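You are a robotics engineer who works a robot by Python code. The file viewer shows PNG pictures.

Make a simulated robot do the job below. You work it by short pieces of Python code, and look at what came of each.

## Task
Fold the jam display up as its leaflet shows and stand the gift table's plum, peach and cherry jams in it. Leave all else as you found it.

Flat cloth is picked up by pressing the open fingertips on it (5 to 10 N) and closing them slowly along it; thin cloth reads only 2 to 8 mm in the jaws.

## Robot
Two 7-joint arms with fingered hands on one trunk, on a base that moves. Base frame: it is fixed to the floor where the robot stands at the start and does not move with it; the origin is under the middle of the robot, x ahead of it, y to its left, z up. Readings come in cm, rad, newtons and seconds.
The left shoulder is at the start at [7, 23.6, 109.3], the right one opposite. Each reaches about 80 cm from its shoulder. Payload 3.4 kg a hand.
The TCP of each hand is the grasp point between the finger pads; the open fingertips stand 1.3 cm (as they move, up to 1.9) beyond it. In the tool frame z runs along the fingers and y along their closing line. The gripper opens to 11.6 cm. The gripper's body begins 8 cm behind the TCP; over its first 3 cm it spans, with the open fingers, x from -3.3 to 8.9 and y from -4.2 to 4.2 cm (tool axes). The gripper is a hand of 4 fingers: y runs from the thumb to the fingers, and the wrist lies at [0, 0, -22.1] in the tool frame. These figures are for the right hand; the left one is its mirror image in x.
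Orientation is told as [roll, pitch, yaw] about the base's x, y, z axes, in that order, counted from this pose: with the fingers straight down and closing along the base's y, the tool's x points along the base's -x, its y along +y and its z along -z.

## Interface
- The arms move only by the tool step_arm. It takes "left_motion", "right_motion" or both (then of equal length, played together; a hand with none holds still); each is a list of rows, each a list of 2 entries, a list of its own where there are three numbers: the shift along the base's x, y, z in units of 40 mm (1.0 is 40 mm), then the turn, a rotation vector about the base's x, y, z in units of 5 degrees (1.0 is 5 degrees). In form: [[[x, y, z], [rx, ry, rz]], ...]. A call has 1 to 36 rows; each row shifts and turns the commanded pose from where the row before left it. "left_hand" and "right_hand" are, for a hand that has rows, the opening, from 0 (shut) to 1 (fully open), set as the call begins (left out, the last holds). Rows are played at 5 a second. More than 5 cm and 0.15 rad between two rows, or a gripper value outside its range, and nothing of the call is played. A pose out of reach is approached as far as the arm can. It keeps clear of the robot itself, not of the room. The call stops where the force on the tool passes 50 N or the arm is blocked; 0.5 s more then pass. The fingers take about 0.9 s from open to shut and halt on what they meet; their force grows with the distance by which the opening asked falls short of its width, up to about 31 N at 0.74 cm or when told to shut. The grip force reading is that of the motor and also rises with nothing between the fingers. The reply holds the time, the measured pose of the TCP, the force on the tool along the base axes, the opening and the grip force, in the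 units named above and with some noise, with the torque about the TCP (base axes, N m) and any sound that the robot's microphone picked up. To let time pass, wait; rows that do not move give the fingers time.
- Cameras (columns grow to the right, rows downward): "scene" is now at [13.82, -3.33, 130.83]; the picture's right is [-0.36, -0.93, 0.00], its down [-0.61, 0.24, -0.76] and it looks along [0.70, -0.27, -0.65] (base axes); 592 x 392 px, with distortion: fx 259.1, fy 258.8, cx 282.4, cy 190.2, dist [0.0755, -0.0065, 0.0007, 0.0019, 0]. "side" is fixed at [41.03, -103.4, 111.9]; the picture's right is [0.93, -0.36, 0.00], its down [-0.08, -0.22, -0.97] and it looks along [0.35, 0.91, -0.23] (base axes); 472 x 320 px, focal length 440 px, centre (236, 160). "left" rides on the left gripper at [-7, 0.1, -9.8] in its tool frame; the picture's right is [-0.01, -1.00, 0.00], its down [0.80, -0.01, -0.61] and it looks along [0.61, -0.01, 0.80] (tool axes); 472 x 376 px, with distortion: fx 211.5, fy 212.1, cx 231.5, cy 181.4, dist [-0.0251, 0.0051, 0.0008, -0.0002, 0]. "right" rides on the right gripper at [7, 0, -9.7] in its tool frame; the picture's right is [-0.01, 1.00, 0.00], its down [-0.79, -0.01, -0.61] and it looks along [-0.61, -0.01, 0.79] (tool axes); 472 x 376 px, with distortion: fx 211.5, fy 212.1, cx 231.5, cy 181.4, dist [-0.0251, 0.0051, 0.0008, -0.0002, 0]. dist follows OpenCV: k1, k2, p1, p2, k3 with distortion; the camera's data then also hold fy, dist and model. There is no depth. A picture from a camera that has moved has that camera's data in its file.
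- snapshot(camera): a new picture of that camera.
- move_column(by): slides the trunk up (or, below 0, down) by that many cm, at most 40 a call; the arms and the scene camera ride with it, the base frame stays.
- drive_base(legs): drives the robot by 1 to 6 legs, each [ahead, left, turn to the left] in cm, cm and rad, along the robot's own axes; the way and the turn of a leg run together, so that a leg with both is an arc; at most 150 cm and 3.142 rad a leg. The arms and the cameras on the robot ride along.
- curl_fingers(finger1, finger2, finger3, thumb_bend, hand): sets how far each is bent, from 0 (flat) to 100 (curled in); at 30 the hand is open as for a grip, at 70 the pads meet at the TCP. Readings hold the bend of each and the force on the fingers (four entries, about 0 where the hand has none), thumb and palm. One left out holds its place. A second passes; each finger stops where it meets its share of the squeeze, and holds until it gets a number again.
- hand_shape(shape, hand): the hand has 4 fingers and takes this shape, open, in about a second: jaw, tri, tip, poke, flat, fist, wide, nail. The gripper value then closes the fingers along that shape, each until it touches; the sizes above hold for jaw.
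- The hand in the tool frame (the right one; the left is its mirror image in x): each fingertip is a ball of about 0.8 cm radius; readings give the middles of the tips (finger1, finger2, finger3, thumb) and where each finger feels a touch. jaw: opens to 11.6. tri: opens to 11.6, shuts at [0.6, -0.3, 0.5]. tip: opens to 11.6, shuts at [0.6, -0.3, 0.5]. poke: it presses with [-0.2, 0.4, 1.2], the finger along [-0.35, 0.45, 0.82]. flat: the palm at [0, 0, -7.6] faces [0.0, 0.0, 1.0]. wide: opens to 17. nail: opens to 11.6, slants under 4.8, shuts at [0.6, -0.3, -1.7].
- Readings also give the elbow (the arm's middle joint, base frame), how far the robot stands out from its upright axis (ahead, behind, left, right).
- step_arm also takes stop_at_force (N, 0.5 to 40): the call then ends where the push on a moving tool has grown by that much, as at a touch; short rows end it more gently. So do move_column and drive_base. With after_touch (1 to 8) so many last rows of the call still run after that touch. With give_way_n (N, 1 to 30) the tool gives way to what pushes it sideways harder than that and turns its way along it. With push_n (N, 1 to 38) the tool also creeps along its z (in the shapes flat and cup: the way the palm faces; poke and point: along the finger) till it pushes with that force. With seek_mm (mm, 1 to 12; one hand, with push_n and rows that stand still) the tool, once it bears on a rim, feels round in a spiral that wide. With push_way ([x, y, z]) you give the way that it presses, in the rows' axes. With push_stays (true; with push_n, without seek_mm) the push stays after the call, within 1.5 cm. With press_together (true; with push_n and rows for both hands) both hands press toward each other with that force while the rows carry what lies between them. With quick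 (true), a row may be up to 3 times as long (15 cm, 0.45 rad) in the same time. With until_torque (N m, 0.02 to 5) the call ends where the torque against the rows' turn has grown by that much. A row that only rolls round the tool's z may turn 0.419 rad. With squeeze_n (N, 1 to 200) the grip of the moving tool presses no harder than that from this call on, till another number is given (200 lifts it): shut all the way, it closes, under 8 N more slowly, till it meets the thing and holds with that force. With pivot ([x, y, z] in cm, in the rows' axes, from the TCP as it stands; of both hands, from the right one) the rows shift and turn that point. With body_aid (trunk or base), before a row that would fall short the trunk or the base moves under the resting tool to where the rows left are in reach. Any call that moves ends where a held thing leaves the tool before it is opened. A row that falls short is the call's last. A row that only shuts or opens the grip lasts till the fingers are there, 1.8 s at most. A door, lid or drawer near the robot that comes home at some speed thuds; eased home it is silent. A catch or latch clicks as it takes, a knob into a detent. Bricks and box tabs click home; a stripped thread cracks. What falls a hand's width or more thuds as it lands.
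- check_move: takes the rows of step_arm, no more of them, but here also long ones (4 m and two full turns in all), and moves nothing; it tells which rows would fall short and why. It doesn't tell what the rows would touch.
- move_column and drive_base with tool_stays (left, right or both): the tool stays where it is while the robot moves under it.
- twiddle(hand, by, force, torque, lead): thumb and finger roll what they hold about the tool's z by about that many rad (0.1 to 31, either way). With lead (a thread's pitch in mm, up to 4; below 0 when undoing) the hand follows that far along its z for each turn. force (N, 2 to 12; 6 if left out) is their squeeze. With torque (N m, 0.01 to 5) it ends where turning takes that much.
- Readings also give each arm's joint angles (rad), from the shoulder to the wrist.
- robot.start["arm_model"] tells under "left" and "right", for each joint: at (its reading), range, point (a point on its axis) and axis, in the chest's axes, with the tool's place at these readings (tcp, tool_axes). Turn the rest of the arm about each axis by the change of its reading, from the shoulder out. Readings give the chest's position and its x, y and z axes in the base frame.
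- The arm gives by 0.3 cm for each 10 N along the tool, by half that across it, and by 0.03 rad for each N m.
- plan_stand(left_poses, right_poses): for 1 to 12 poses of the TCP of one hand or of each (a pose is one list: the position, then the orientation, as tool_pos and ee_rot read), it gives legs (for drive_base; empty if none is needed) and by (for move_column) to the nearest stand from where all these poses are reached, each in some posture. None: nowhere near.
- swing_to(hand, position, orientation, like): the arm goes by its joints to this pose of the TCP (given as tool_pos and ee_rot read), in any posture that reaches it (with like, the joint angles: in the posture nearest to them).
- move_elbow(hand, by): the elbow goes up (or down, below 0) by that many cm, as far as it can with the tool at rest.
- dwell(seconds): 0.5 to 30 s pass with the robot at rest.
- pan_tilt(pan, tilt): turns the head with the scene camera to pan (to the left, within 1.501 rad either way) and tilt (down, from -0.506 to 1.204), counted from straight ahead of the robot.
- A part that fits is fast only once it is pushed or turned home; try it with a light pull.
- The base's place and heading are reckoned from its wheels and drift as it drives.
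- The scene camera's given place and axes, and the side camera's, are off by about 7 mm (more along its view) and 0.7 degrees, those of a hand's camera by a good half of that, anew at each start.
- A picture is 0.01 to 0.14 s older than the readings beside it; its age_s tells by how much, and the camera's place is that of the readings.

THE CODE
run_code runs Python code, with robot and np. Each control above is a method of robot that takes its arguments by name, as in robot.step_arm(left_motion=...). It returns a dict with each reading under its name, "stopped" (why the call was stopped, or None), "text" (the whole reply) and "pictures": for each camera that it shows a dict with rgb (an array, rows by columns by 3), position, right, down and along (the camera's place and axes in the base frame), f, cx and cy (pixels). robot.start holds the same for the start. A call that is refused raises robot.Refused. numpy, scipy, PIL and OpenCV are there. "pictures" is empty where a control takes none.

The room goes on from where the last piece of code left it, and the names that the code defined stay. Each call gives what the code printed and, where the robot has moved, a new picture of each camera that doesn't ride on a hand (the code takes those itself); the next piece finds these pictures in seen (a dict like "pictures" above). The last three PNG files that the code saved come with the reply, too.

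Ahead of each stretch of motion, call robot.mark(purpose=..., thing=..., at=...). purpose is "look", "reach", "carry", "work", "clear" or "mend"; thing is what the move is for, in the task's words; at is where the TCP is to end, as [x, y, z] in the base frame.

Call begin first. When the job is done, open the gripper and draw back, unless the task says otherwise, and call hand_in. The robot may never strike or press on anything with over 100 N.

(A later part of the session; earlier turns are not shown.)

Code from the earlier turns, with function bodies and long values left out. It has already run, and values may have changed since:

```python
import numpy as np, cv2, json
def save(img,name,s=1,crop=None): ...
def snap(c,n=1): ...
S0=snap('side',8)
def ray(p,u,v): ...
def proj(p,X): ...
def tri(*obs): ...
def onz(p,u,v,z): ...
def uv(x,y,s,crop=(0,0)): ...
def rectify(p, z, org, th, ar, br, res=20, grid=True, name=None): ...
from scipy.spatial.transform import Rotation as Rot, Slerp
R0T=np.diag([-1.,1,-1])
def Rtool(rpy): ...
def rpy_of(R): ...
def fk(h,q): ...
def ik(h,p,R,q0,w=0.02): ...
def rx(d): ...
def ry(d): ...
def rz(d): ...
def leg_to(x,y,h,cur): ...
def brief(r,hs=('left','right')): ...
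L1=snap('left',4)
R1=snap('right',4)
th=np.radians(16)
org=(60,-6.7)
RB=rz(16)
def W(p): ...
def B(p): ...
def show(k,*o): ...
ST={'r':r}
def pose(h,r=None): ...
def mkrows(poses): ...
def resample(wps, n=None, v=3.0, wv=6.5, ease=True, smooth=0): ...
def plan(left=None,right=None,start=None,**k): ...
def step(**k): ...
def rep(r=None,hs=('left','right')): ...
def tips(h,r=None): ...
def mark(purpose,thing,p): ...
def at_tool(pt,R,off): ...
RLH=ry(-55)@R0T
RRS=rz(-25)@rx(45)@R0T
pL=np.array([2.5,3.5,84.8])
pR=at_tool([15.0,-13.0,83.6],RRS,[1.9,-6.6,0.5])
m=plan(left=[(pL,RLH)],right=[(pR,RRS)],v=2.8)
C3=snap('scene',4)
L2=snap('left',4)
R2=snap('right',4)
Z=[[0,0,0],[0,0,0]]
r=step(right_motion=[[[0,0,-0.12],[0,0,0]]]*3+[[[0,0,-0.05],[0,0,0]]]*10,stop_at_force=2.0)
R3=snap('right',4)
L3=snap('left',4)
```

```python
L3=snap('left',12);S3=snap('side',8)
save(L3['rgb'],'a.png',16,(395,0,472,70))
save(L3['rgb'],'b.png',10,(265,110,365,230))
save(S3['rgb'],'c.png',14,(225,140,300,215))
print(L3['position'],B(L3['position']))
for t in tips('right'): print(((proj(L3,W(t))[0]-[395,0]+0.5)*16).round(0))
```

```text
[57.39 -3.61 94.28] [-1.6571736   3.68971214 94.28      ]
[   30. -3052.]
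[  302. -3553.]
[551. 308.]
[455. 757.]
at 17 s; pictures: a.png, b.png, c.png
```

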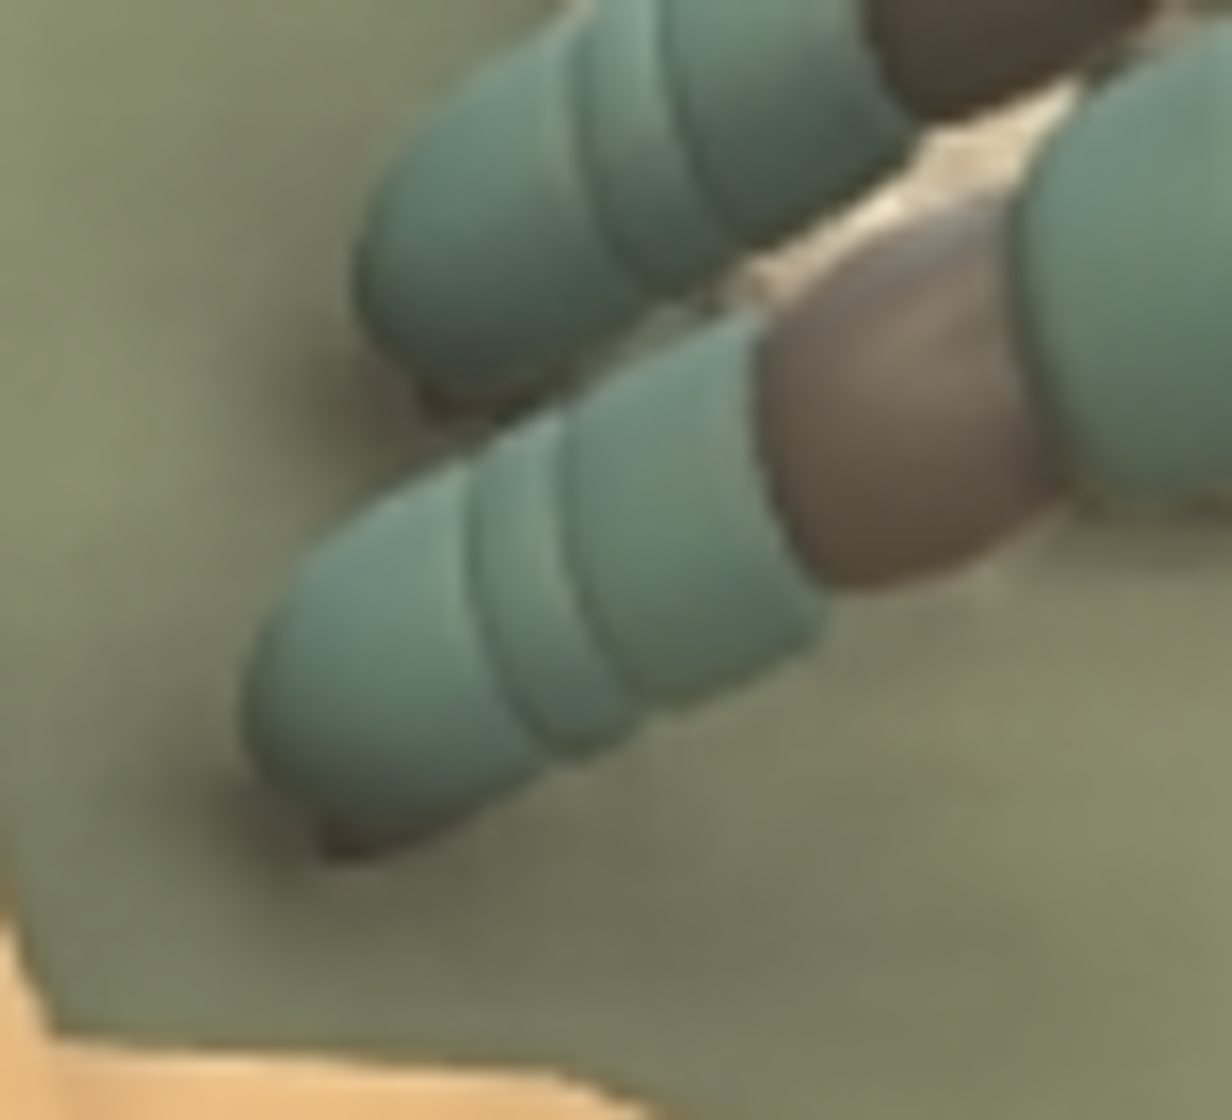

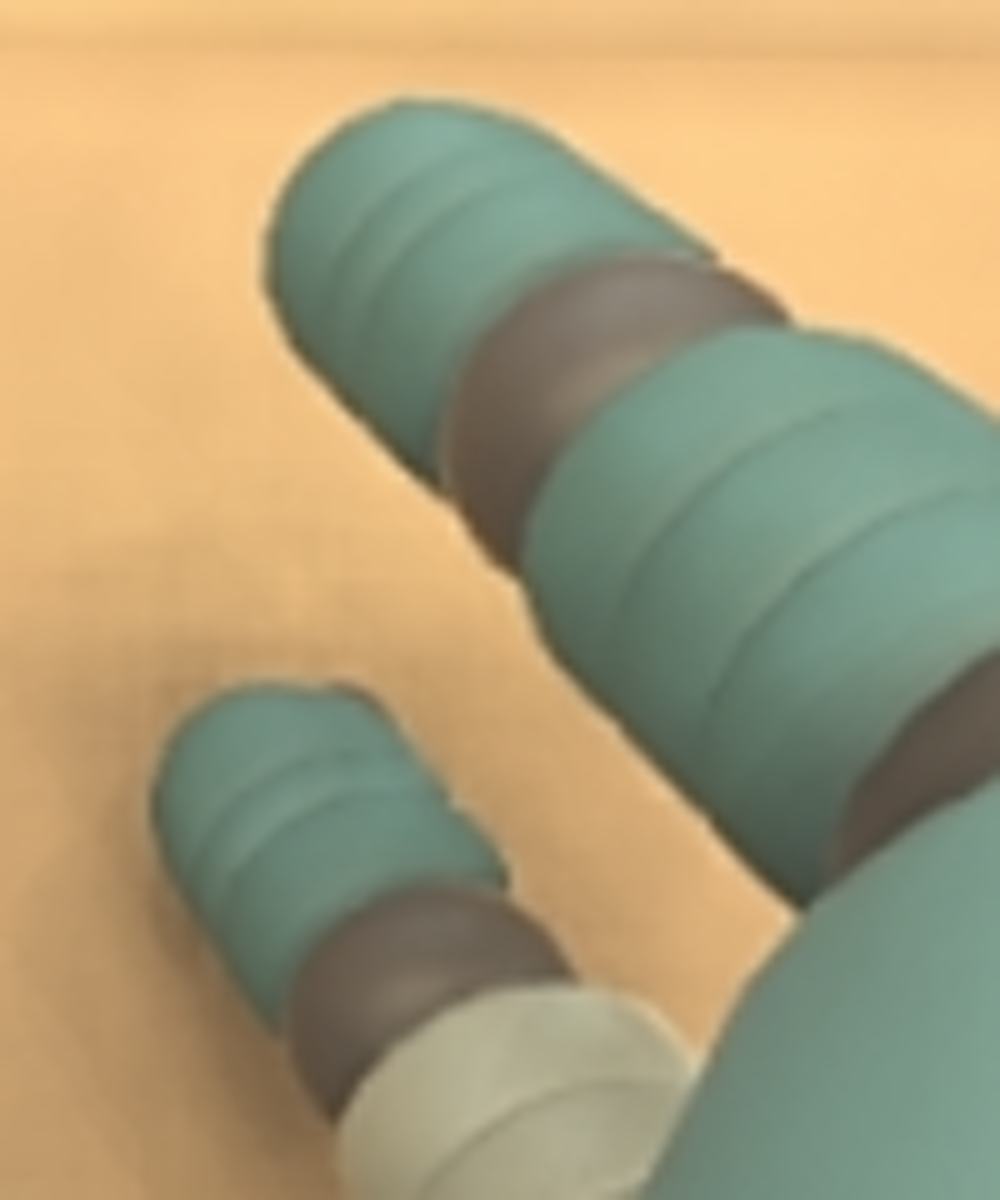

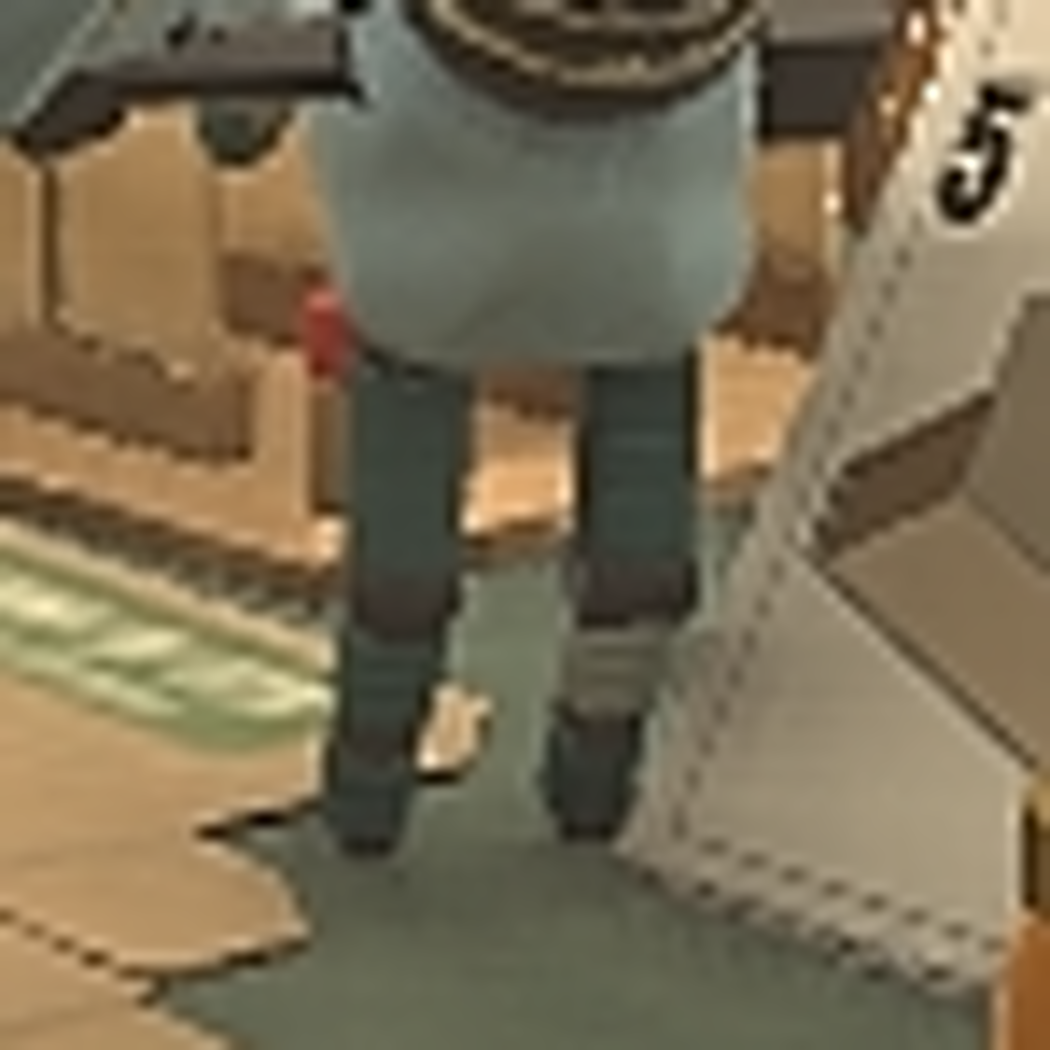

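```python
def toolpt(pic,h,u,v,x,r=None):
    r=r or ST['r']
    o,d=ray(pic,u,v); R=Rtool(r[h+'_ee_rot']); p=np.array(r[h+'_tool_pos'])
    o=R.T@(o-p); d=R.T@d
    return (o+d*(x-o[0])/d[0]).round(2)
print('right thumb tip',toolpt(R3,'right',*uv(276,360,2.5),1.9),'dip',toolpt(R3,'right',*uv(255,405,2.5),1.9),'pip',toolpt(R3,'right',*uv(208,515,2.5),1.9))
print('right f3 tip',toolpt(R3,'right',*uv(331,486,2.5),-1.9),'dip',toolpt(R3,'right',*uv(326,527,2.5),-1.9))
print('left thumb tip',toolpt(L3,'left',*uv(425,255,10,(265,110)),-1.9),'dip',toolpt(L3,'left',*uv(625,440,10,(265,110)),-1.9),'pip',toolpt(L3,'left',*uv(958,500,2.5),-1.9))
print('left f3 tip',toolpt(L3,'left',*uv(275,805,10,(265,110)),1.9),'dip',toolpt(L3,'left',*uv(430,1025,10,(265,110)),1.9))
# right thumb seen from the left camera, in the plane x_tool=1.9
for k,(x,y) in {'tip':(405,690),'dip':(905,400),'nail':(318,850),'front':(243,700)}.items():
    print(k,toolpt(L3,'right',*uv(x,y,16,(395,0)),1.9))
```

```text
right thumb tip [ 1.9  -6.51  0.35] dip [ 1.9  -6.07 -1.45] pip [ 1.9  -5.3  -4.37]
right f3 tip [-1.9  -6.57  0.67] dip [-1.9  -6.13 -0.82]
left thumb tip [-1.9  -4.12  0.81] dip [-1.9  -4.49 -1.18] pip [-1.9  -5.33 -4.39]
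left f3 tip [ 1.9  -3.96  0.7 ] dip [ 1.9  -4.41 -1.27]
tip [ 1.9  -6.18  0.59]
dip [ 1.9  -5.49 -1.31]
nail [ 1.9  -6.98  1.03]
front [ 1.9  -5.94  1.25]
at 17 s; pictures: none, as the robot has not moved
```

```python
RRS2=rz(-30)@rx(51)@R0T
pR=at_tool([14.9,-12.7,81.45],RRS2,[1.9,-3.25,0.5])
print(pR,pose('right')[0])
mark("reach","jam display's back panel",pR)
m=plan(right=[(pR,RRS2)],n=5)
r=step(**m,right_hand=0.42)
rep(hs=('right',)); print(tips('right').round(2),r['right_fingertips'])
R4=snap('right',4); L4=snap('left',8)
save(R4['rgb'],'a.png',2.5);save(L4['rgb'],'b.png',12,(385,0,472,80))
```

```text
[ 17.37380741 -12.21523987  84.29038457] [18.46980468 -9.77982184 85.99      ]
t 19.2 stopped None chest z 117.52
right [ 17.21 -12.27  84.24] z [ 0.39  0.67 -0.63] y [0.31 0.55 0.78] F [ 0.4 -0.   0.7] w 4.77 ff [0.0, 0.0, 0.1, 0.1, 0.1, 0.0] q [ 0.8   0.6  -0.89  1.21 -1.54  0.84  2.22] elb [-20. -37. 102.]
   left_still pressing with : 8
   left_touch : [None, [2.28, 4.77, 1.28], [2.35, -4.83, 1.28], None]
   right joints allow a turn about the tool's z of : [0.698, -5.236]
[[ 16.72  -9.23  86.33]
 [ 20.09 -11.07  86.42]
 [ 18.05 -14.62  81.41]
 [ 14.71 -12.89  81.52]] [[1.94, 3.13, 0.54], [-1.9, 3.25, 0.54], [-1.89, -3.22, 0.52], [1.87, -3.24, 0.33]]
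at 19 s; pictures: scene, side, a.png, b.png
```

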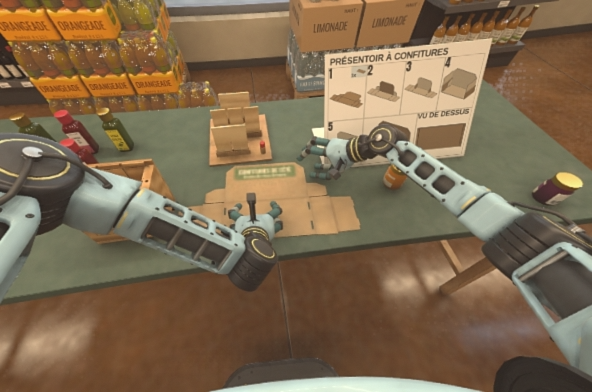

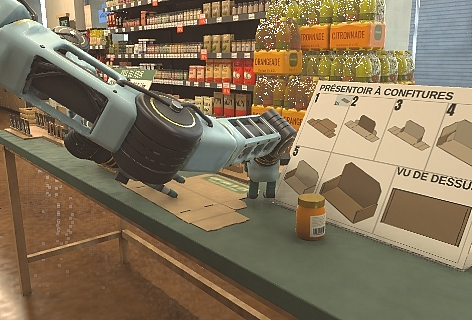

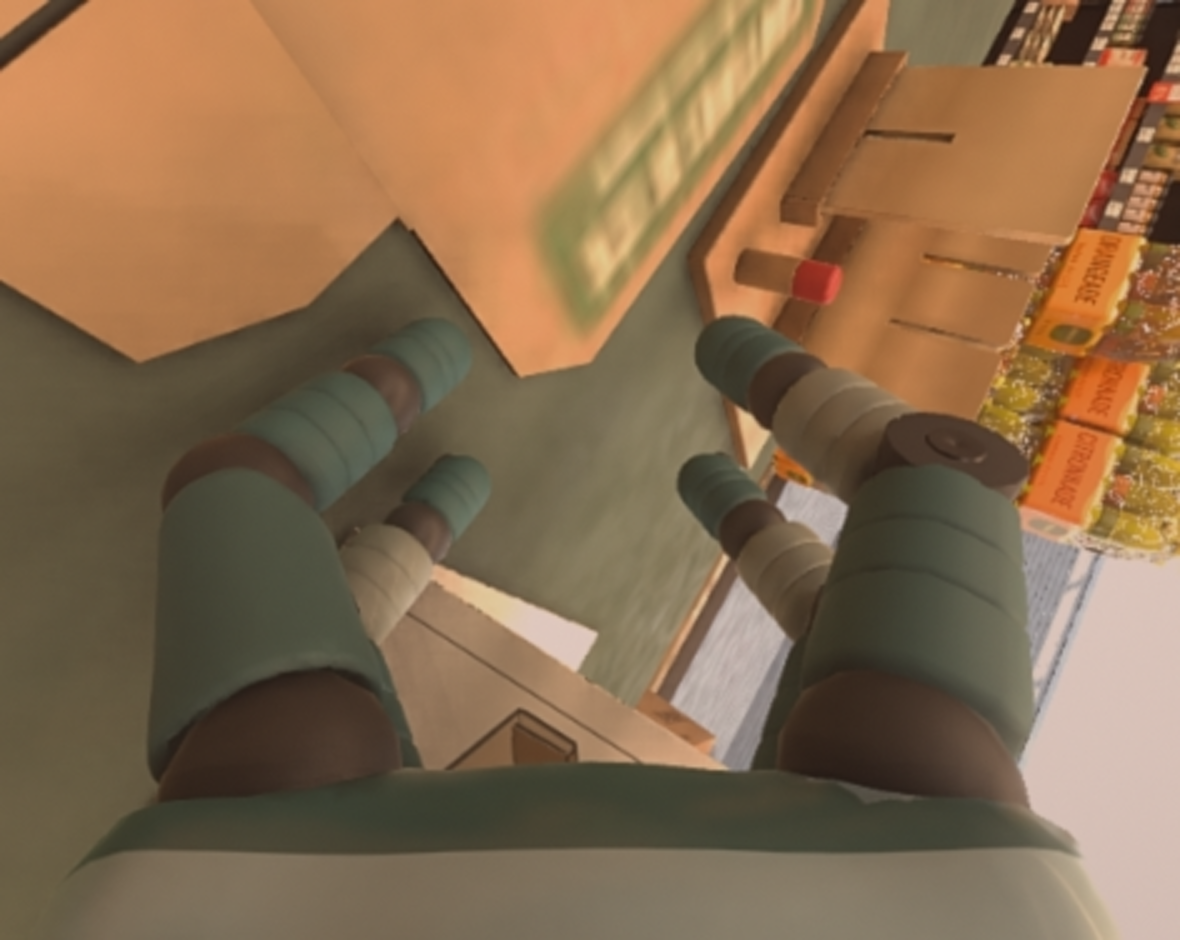

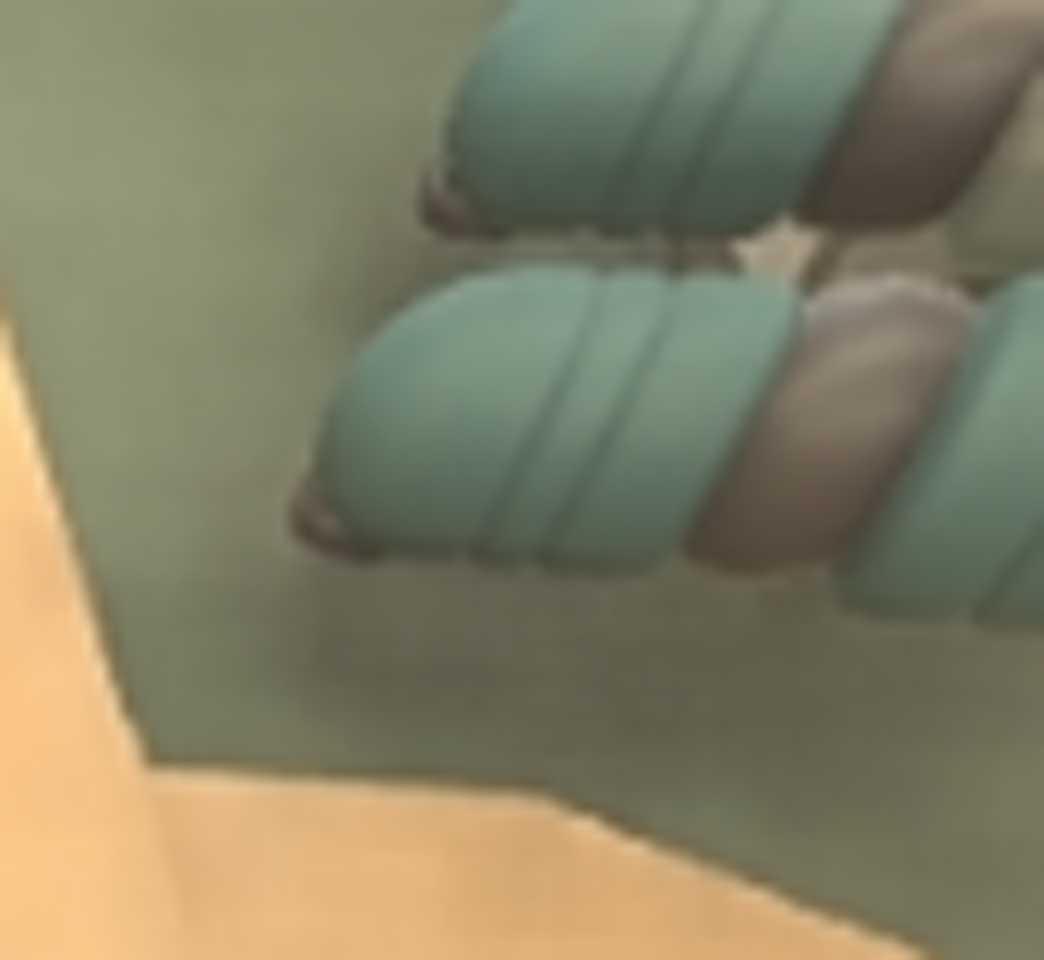

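```python
def rel(d=(0,0,0),w=(0,0,0)):
    return [[float(x) for x in RB@np.array(d,float)/4],[float(x) for x in RB@np.array(w,float)/5]]
mark("work","jam display's back panel",[17.4,-10.6,83.6])
dd=np.array([0.5,0.866,0])
rows=[rel((0.1,0.2,-0.2),-2.2*dd)]*2+[Z]*5
r=step(right_motion=rows,push_n=3,push_way=[0,0,-1])
rep(hs=('right',)); print(tips('right').round(2),r['right_fingertips'])
R5=snap('right',4); L5=snap('left',8)
save(R5['rgb'],'a.png',6,(90,60,290,230));save(L5['rgb'],'b.png',12,(385,0,472,80))
```

```text
t 21.2 stopped None chest z 117.41
right [ 17.57 -11.7   83.56] z [ 0.43  0.65 -0.63] y [0.27 0.58 0.77] F [-0.7 -0.6  4.2] w 4.78 ff [0.0, 0.0, 1.4, 0.0, 3.6, 0.0] q [ 0.78  0.6  -0.91  1.24 -1.6   0.77  2.22] elb [-20. -37. 102.]
   left_mean force : [0.84, -0.11, 7.44]
   left_still pressing with : 8
   left_touch : [None, [2.33, 4.83, 1.33], [2.38, -4.88, 1.27], None]
   right_mean force : [-1.25, 0.36, 2.89]
   right_touch : [None, None, [-2.65, -4.67, -1.83], [2.31, -3.43, 1.3]]
   right joints allow a turn about the tool's z of : [0.698, -5.061]
[[ 16.95  -8.58  85.5 ]
 [ 20.3  -10.42  85.88]
 [ 18.57 -14.15  80.88]
 [ 15.24 -12.27  80.74]] [[1.94, 3.13, 0.54], [-1.9, 3.25, 0.54], [-1.89, -3.22, 0.52], [1.94, -3.13, 0.41]]
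at 21 s; pictures: scene, side, a.png, b.png
```

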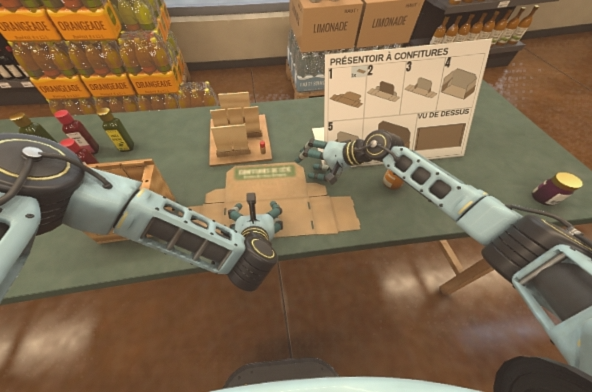

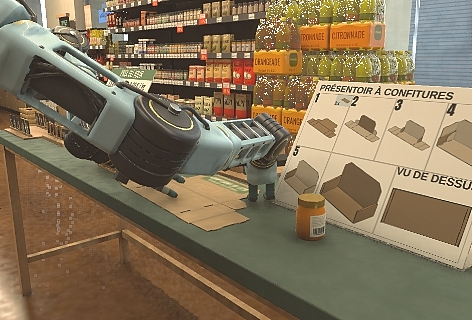

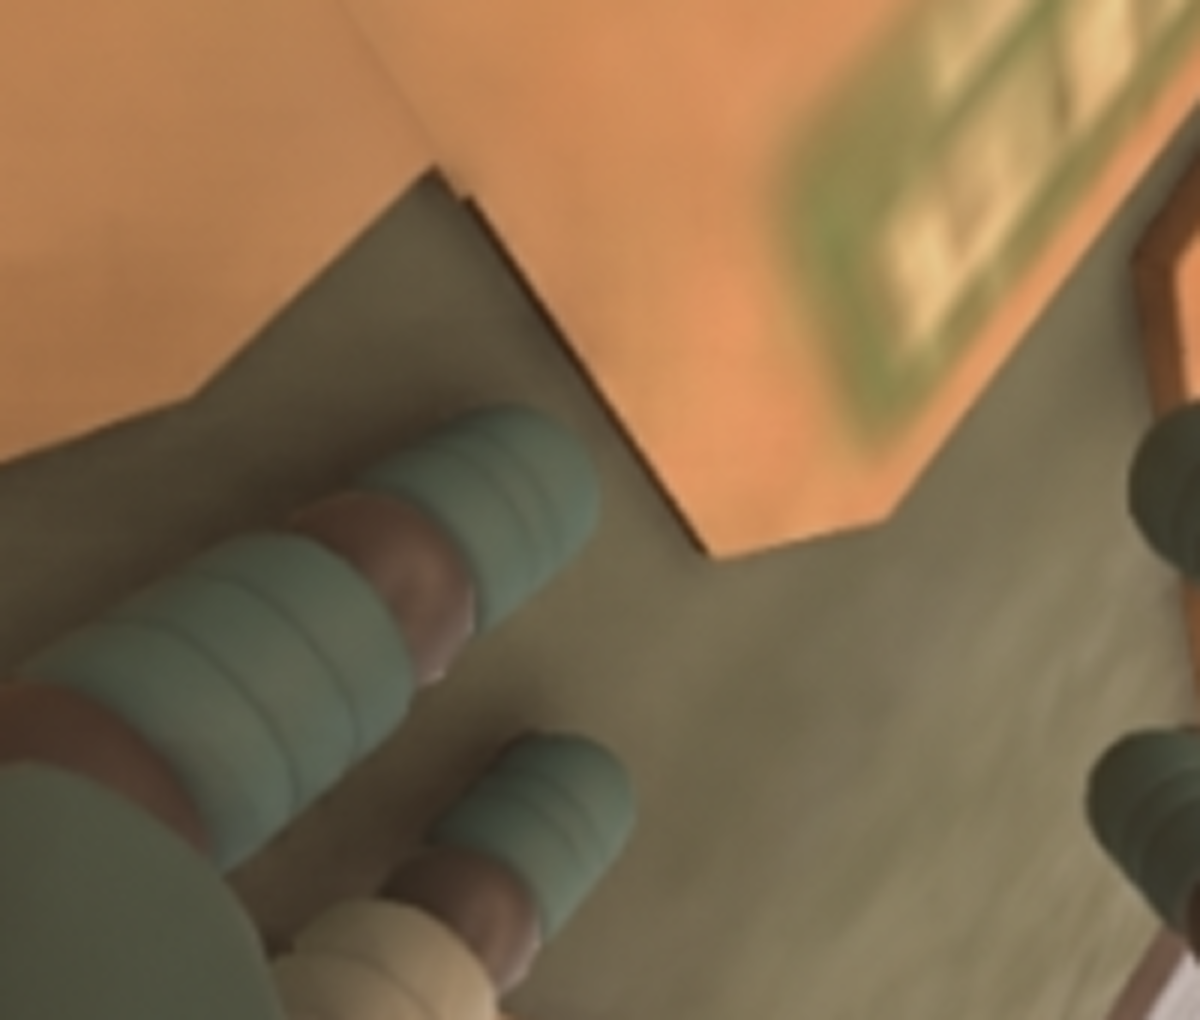

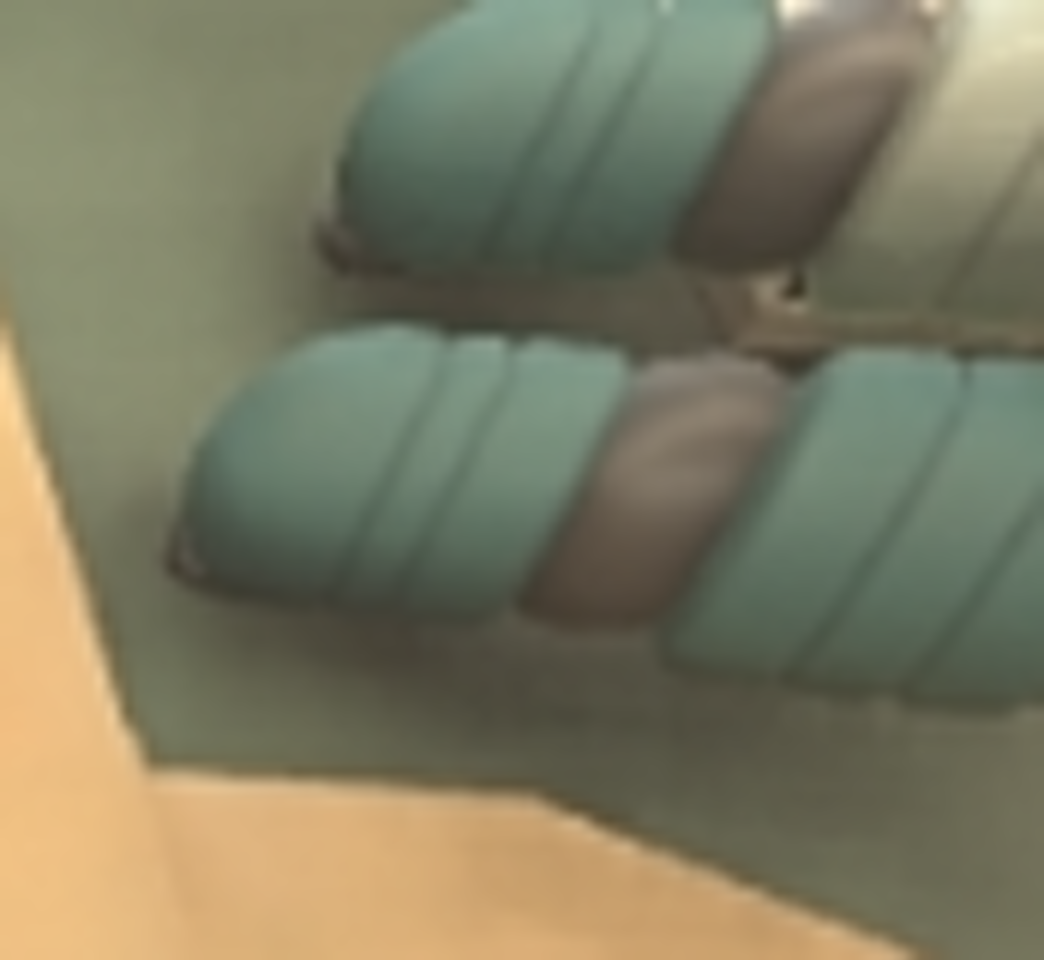

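```python
rows=[rel((-0.1,0.3,0))]*2+[rel((0,0.2,0))]*2+[rel((0,0.15,0))]+[Z]*3
r=step(right_motion=rows,push_n=3,push_way=[0,0,-1])
rep(hs=('right',)); print(tips('right').round(2),r['right_fingertips'])
R5=snap('right',4); L5=snap('left',8)
save(R5['rgb'],'a.png',6,(90,60,290,230));save(L5['rgb'],'b.png',12,(365,0,472,80))
```

```text
t 23.4 stopped None chest z 117.41
right [ 17.23 -10.73  83.86] z [ 0.43  0.65 -0.63] y [0.26 0.58 0.77] F [ 0.4 -1.1  2.8] w 4.9 ff [0.0, 0.1, 0.0, 0.1, 3.8, 0.1] q [ 0.79  0.59 -0.93  1.26 -1.62  0.76  2.26] elb [-20. -37. 102.]
   left_mean force : [0.12, -0.41, 7.49]
   left_still pressing with : 8
   left_touch : [None, [2.31, 4.63, 1.3], [2.23, -4.61, 1.35], None]
   right_mean force : [1.14, -1.4, 3.97]
   right_touch : [None, None, None, [2.49, -3.58, 1.37]]
   right joints allow a turn about the tool's z of : [0.698, -5.236]
[[ 16.61  -7.62  85.79]
 [ 19.96  -9.45  86.17]
 [ 18.24 -13.19  81.18]
 [ 14.96 -11.32  80.88]] [[1.94, 3.13, 0.54], [-1.9, 3.25, 0.54], [-1.89, -3.22, 0.52], [1.9, -3.24, 0.53]]
at 23 s; pictures: scene, side, a.png, b.png
```

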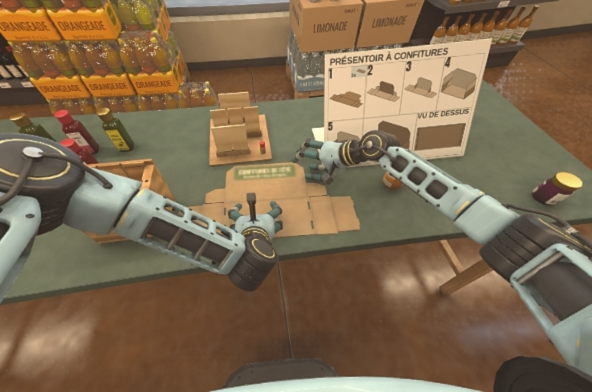

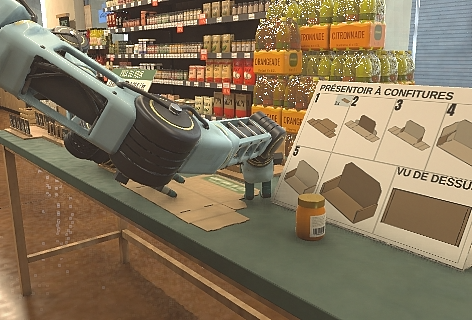

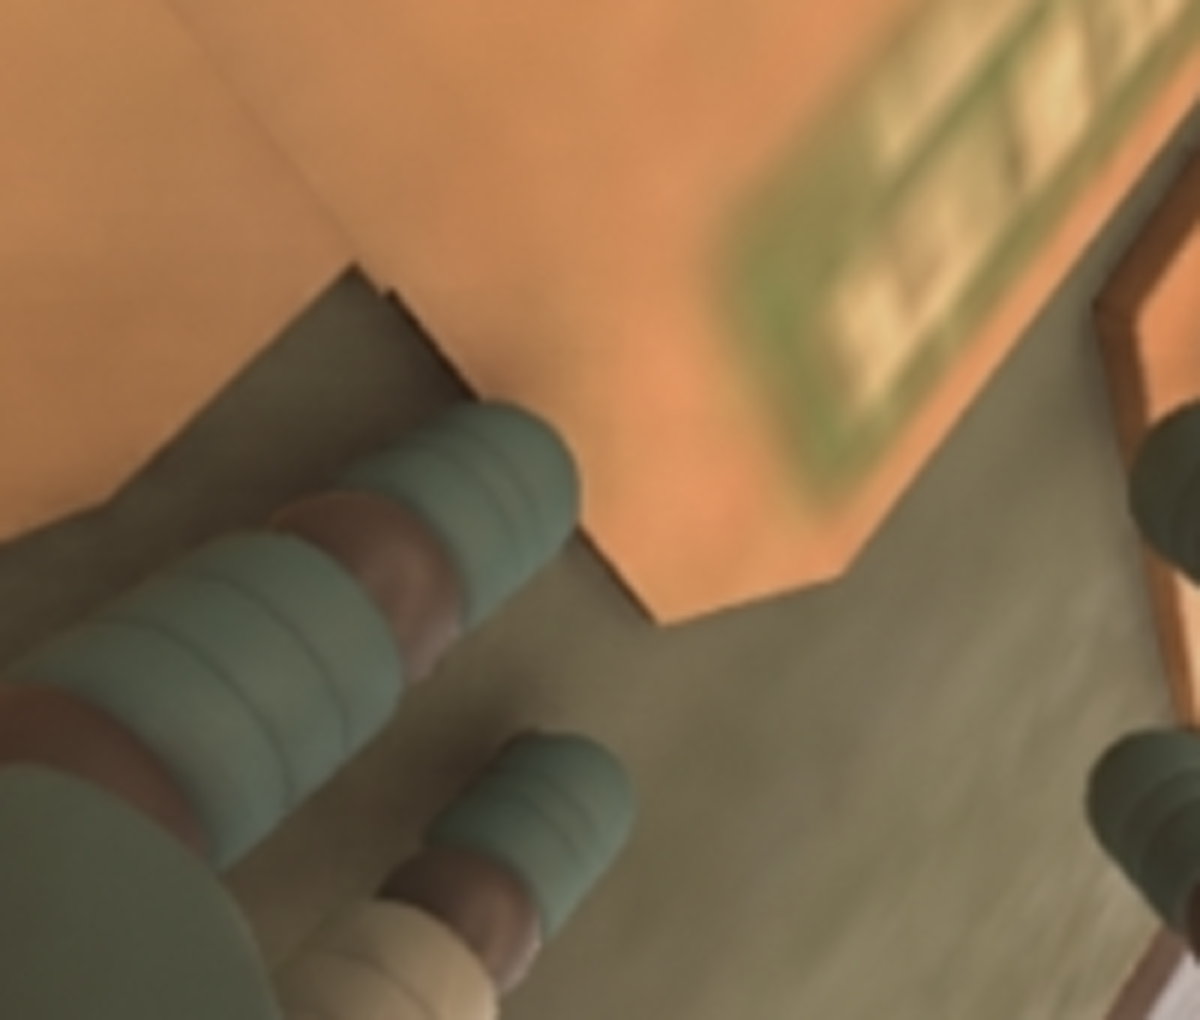

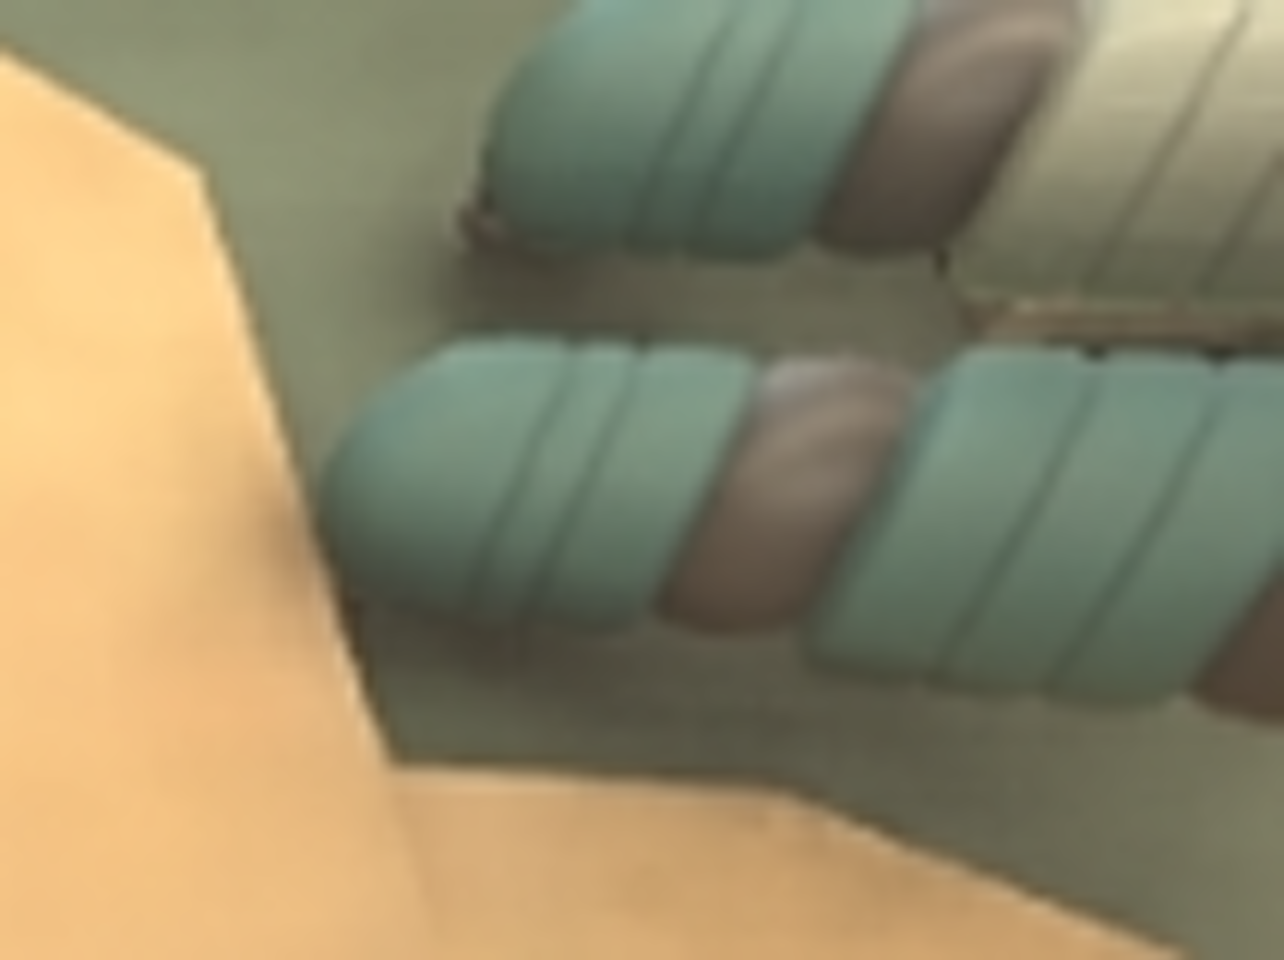

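```python
def about(pR,c,Rm,d=(0,0,0)):
    c=np.array(c,float); return (c+Rm@(pR[0]-c)+np.array(d,float),Rm@pR[1])
CB=np.array([8.35,0,80.2])
P0=pose('right')
ps=[P0,about(P0,CB,ry(0),(0,0.2,0))]+[about(P0,CB,ry(-t),(0,0.28,0)) for t in (1.5,4,8,12,16,20)]
mark("work","jam display's back panel",ps[-1][0])
r=step(right_motion=mkrows(ps)+[Z]*2)
rep(); print(tips('right').round(2),r['right_fingertips'])
R5=snap('right',4); L5=snap('left',8)
save(R5['rgb'],'a.png',2.5);save(L5['rgb'],'b.png',2.5)
```

```text
t 25.3 stopped None chest z 117.41
left [ 2.48  3.45 82.9 ] z [ 0.82 -0.   -0.57] y [ 0.01  1.   -0.  ] F [0.9 0.8 8.2] w 6.92 ff [0.0, 3.3, 5.0, 0.0, 0.0, 0.0] q [ 1.49  0.23 -2.24  1.95 -2.86  1.44  0.65] elb [-11.  28. 113.]
right [ 15.65 -10.27  86.57] z [ 0.62  0.65 -0.44] y [-0.02  0.57  0.82] F [ 0.1 -0.2 -0.5] w 4.79 ff [0.0, 0.0, 0.0, 0.1, 0.0, 0.0] q [ 0.61  0.73 -0.9   1.55 -1.79  0.42  2.23] elb [-24. -40. 101.]
   left_mean force : [-0.69, 0.62, 8.21]
   left_still pressing with : 8
   left_touch : [None, [2.21, 4.53, 1.22], [2.3, -4.59, 1.32], None]
   right_mean force : [0.29, -0.03, 0.88]
   right joints allow a turn about the tool's z of : [1.222, -5.236]
[[ 14.41  -7.16  88.19]
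 [ 17.42  -9.01  89.69]
 [ 17.5  -12.72  84.39]
 [ 14.41 -10.79  83.03]] [[1.94, 3.13, 0.54], [-1.9, 3.25, 0.54], [-1.89, -3.22, 0.52], [2.0, -3.18, 0.46]]
at 25 s; pictures: scene, side, a.png, b.png
```

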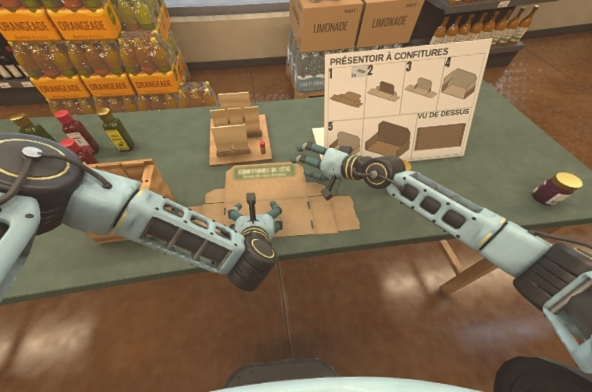

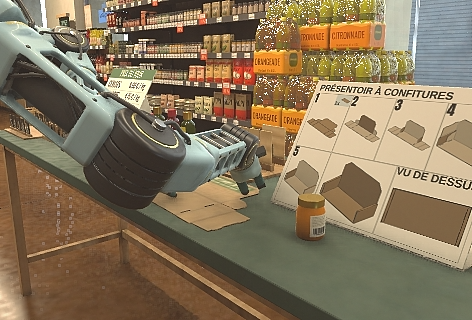

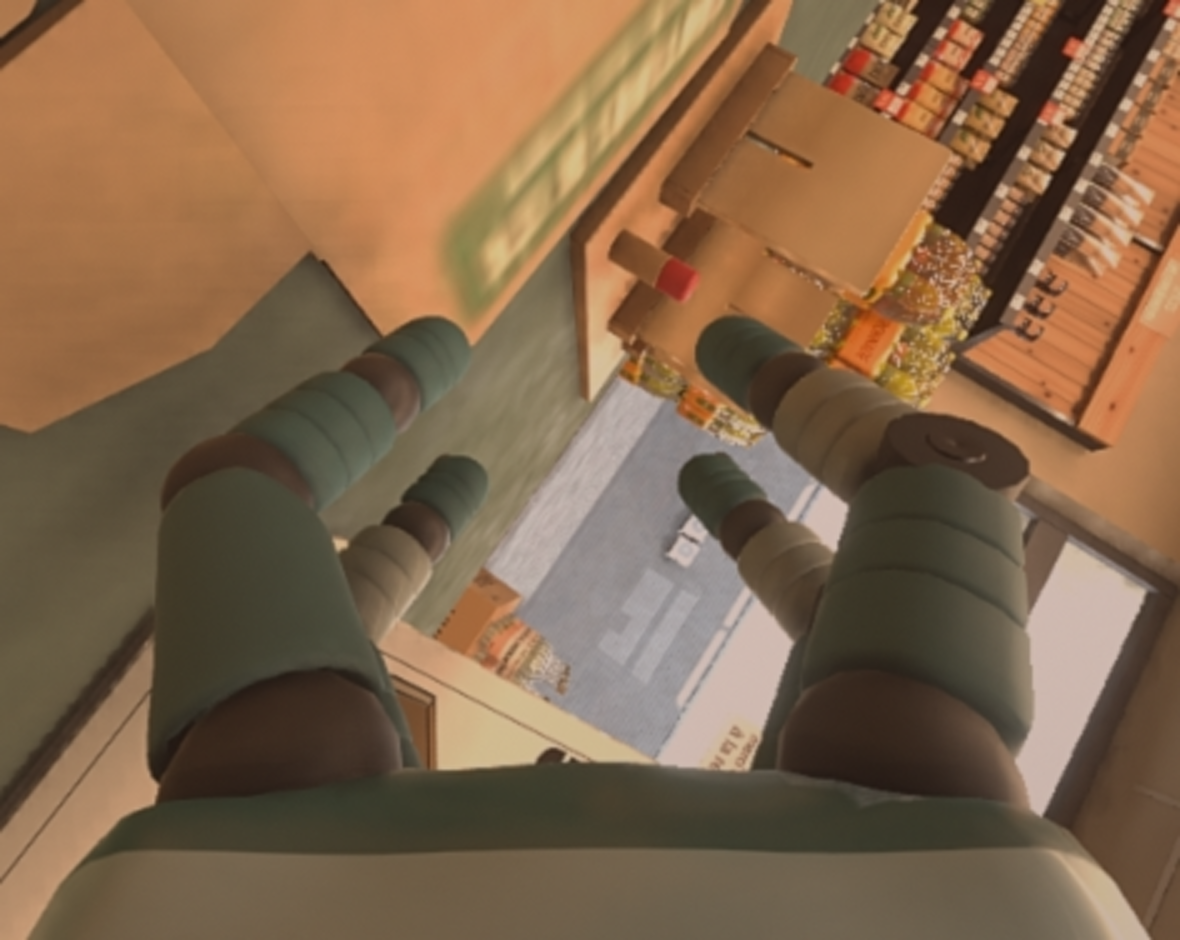

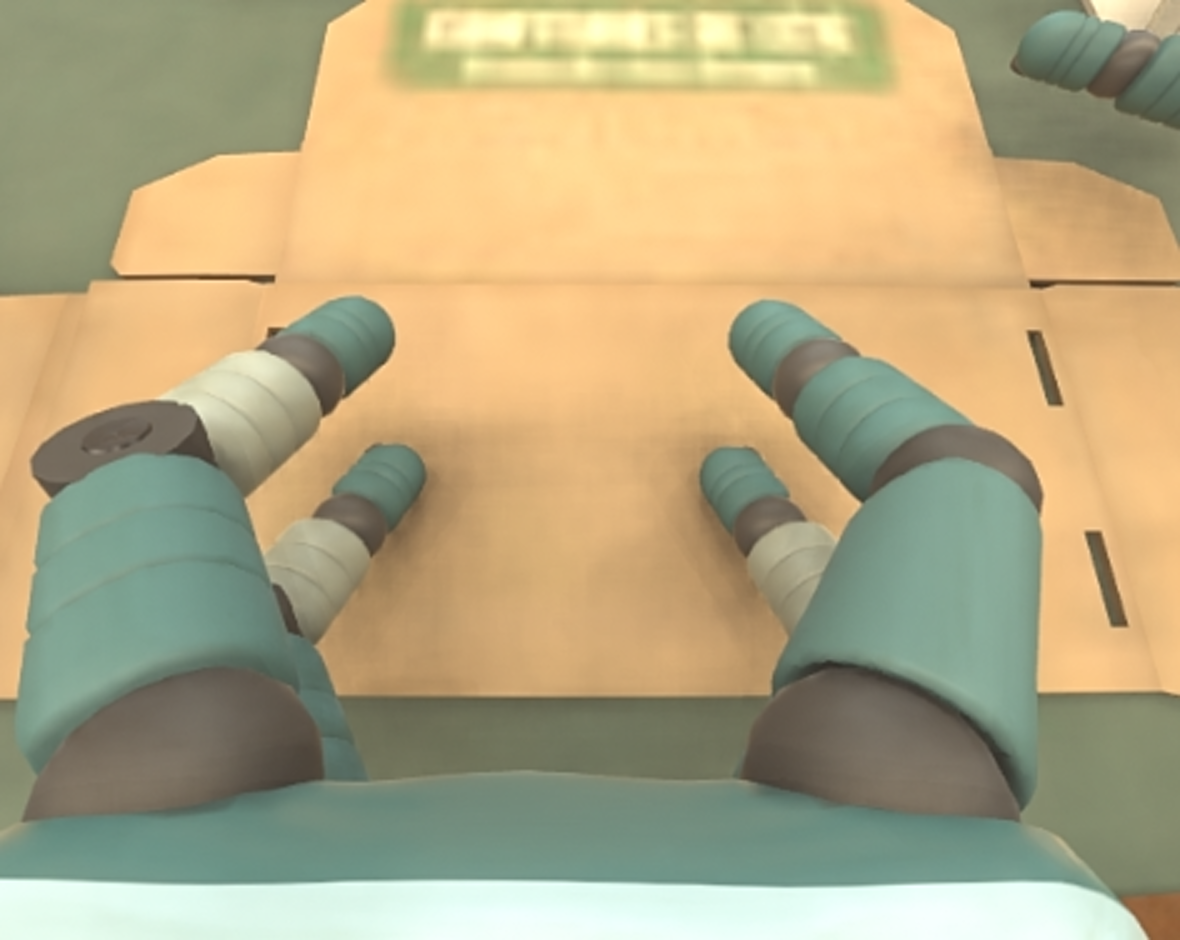

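```python
rectify(L5,80.0,org,th,(-12,24),(-20,22),30,name='a.png')
C5=snap('scene',6)
rectify(C5,80.0,org,th,(-14,26),(-40,28),20,name='b.png')
for x,y in [(1075,900),(1178,895)]: print(B(onz(L5,*uv(x,y,2.5),80)).round(2))
for x,y in [(5,698),(560,695),(1100,692)]: print(B(onz(L5,*uv(x,y,2.5),80.25)).round(2))
for x,y in [(5,388),(400,369),(800,352),(1170,337)]: print('L1',B(onz(L1,*uv(x,y,2.5),80)).round(2))
for x,y in [(5,266),(400,231),(800,201),(1170,177)]: print('R1',B(onz(R1,*uv(x,y,2.5),80)).round(2))
save(S0['rgb'],'c.png',10,(150,220,290,320))
```

```text
[-7.84 -8.   80.  ]
[ -7.77 -10.48  80.  ]
[-3.56 17.79 80.25]
[-3.37  4.   80.25]
[-3.38 -9.65 80.25]
L1 [-10.74  51.67  80.  ]
L1 [-9.16 23.24 80.  ]
L1 [-7.64 -3.53 80.  ]
L1 [ -6.16 -27.96  80.  ]
R1 [ -4.84 -53.77  80.  ]
R1 [ -6.48 -28.06  80.  ]
R1 [-8.   -4.27 80.  ]
R1 [-9.38 17.06 80.  ]
at 25 s; pictures: a.png, b.png, c.png
```

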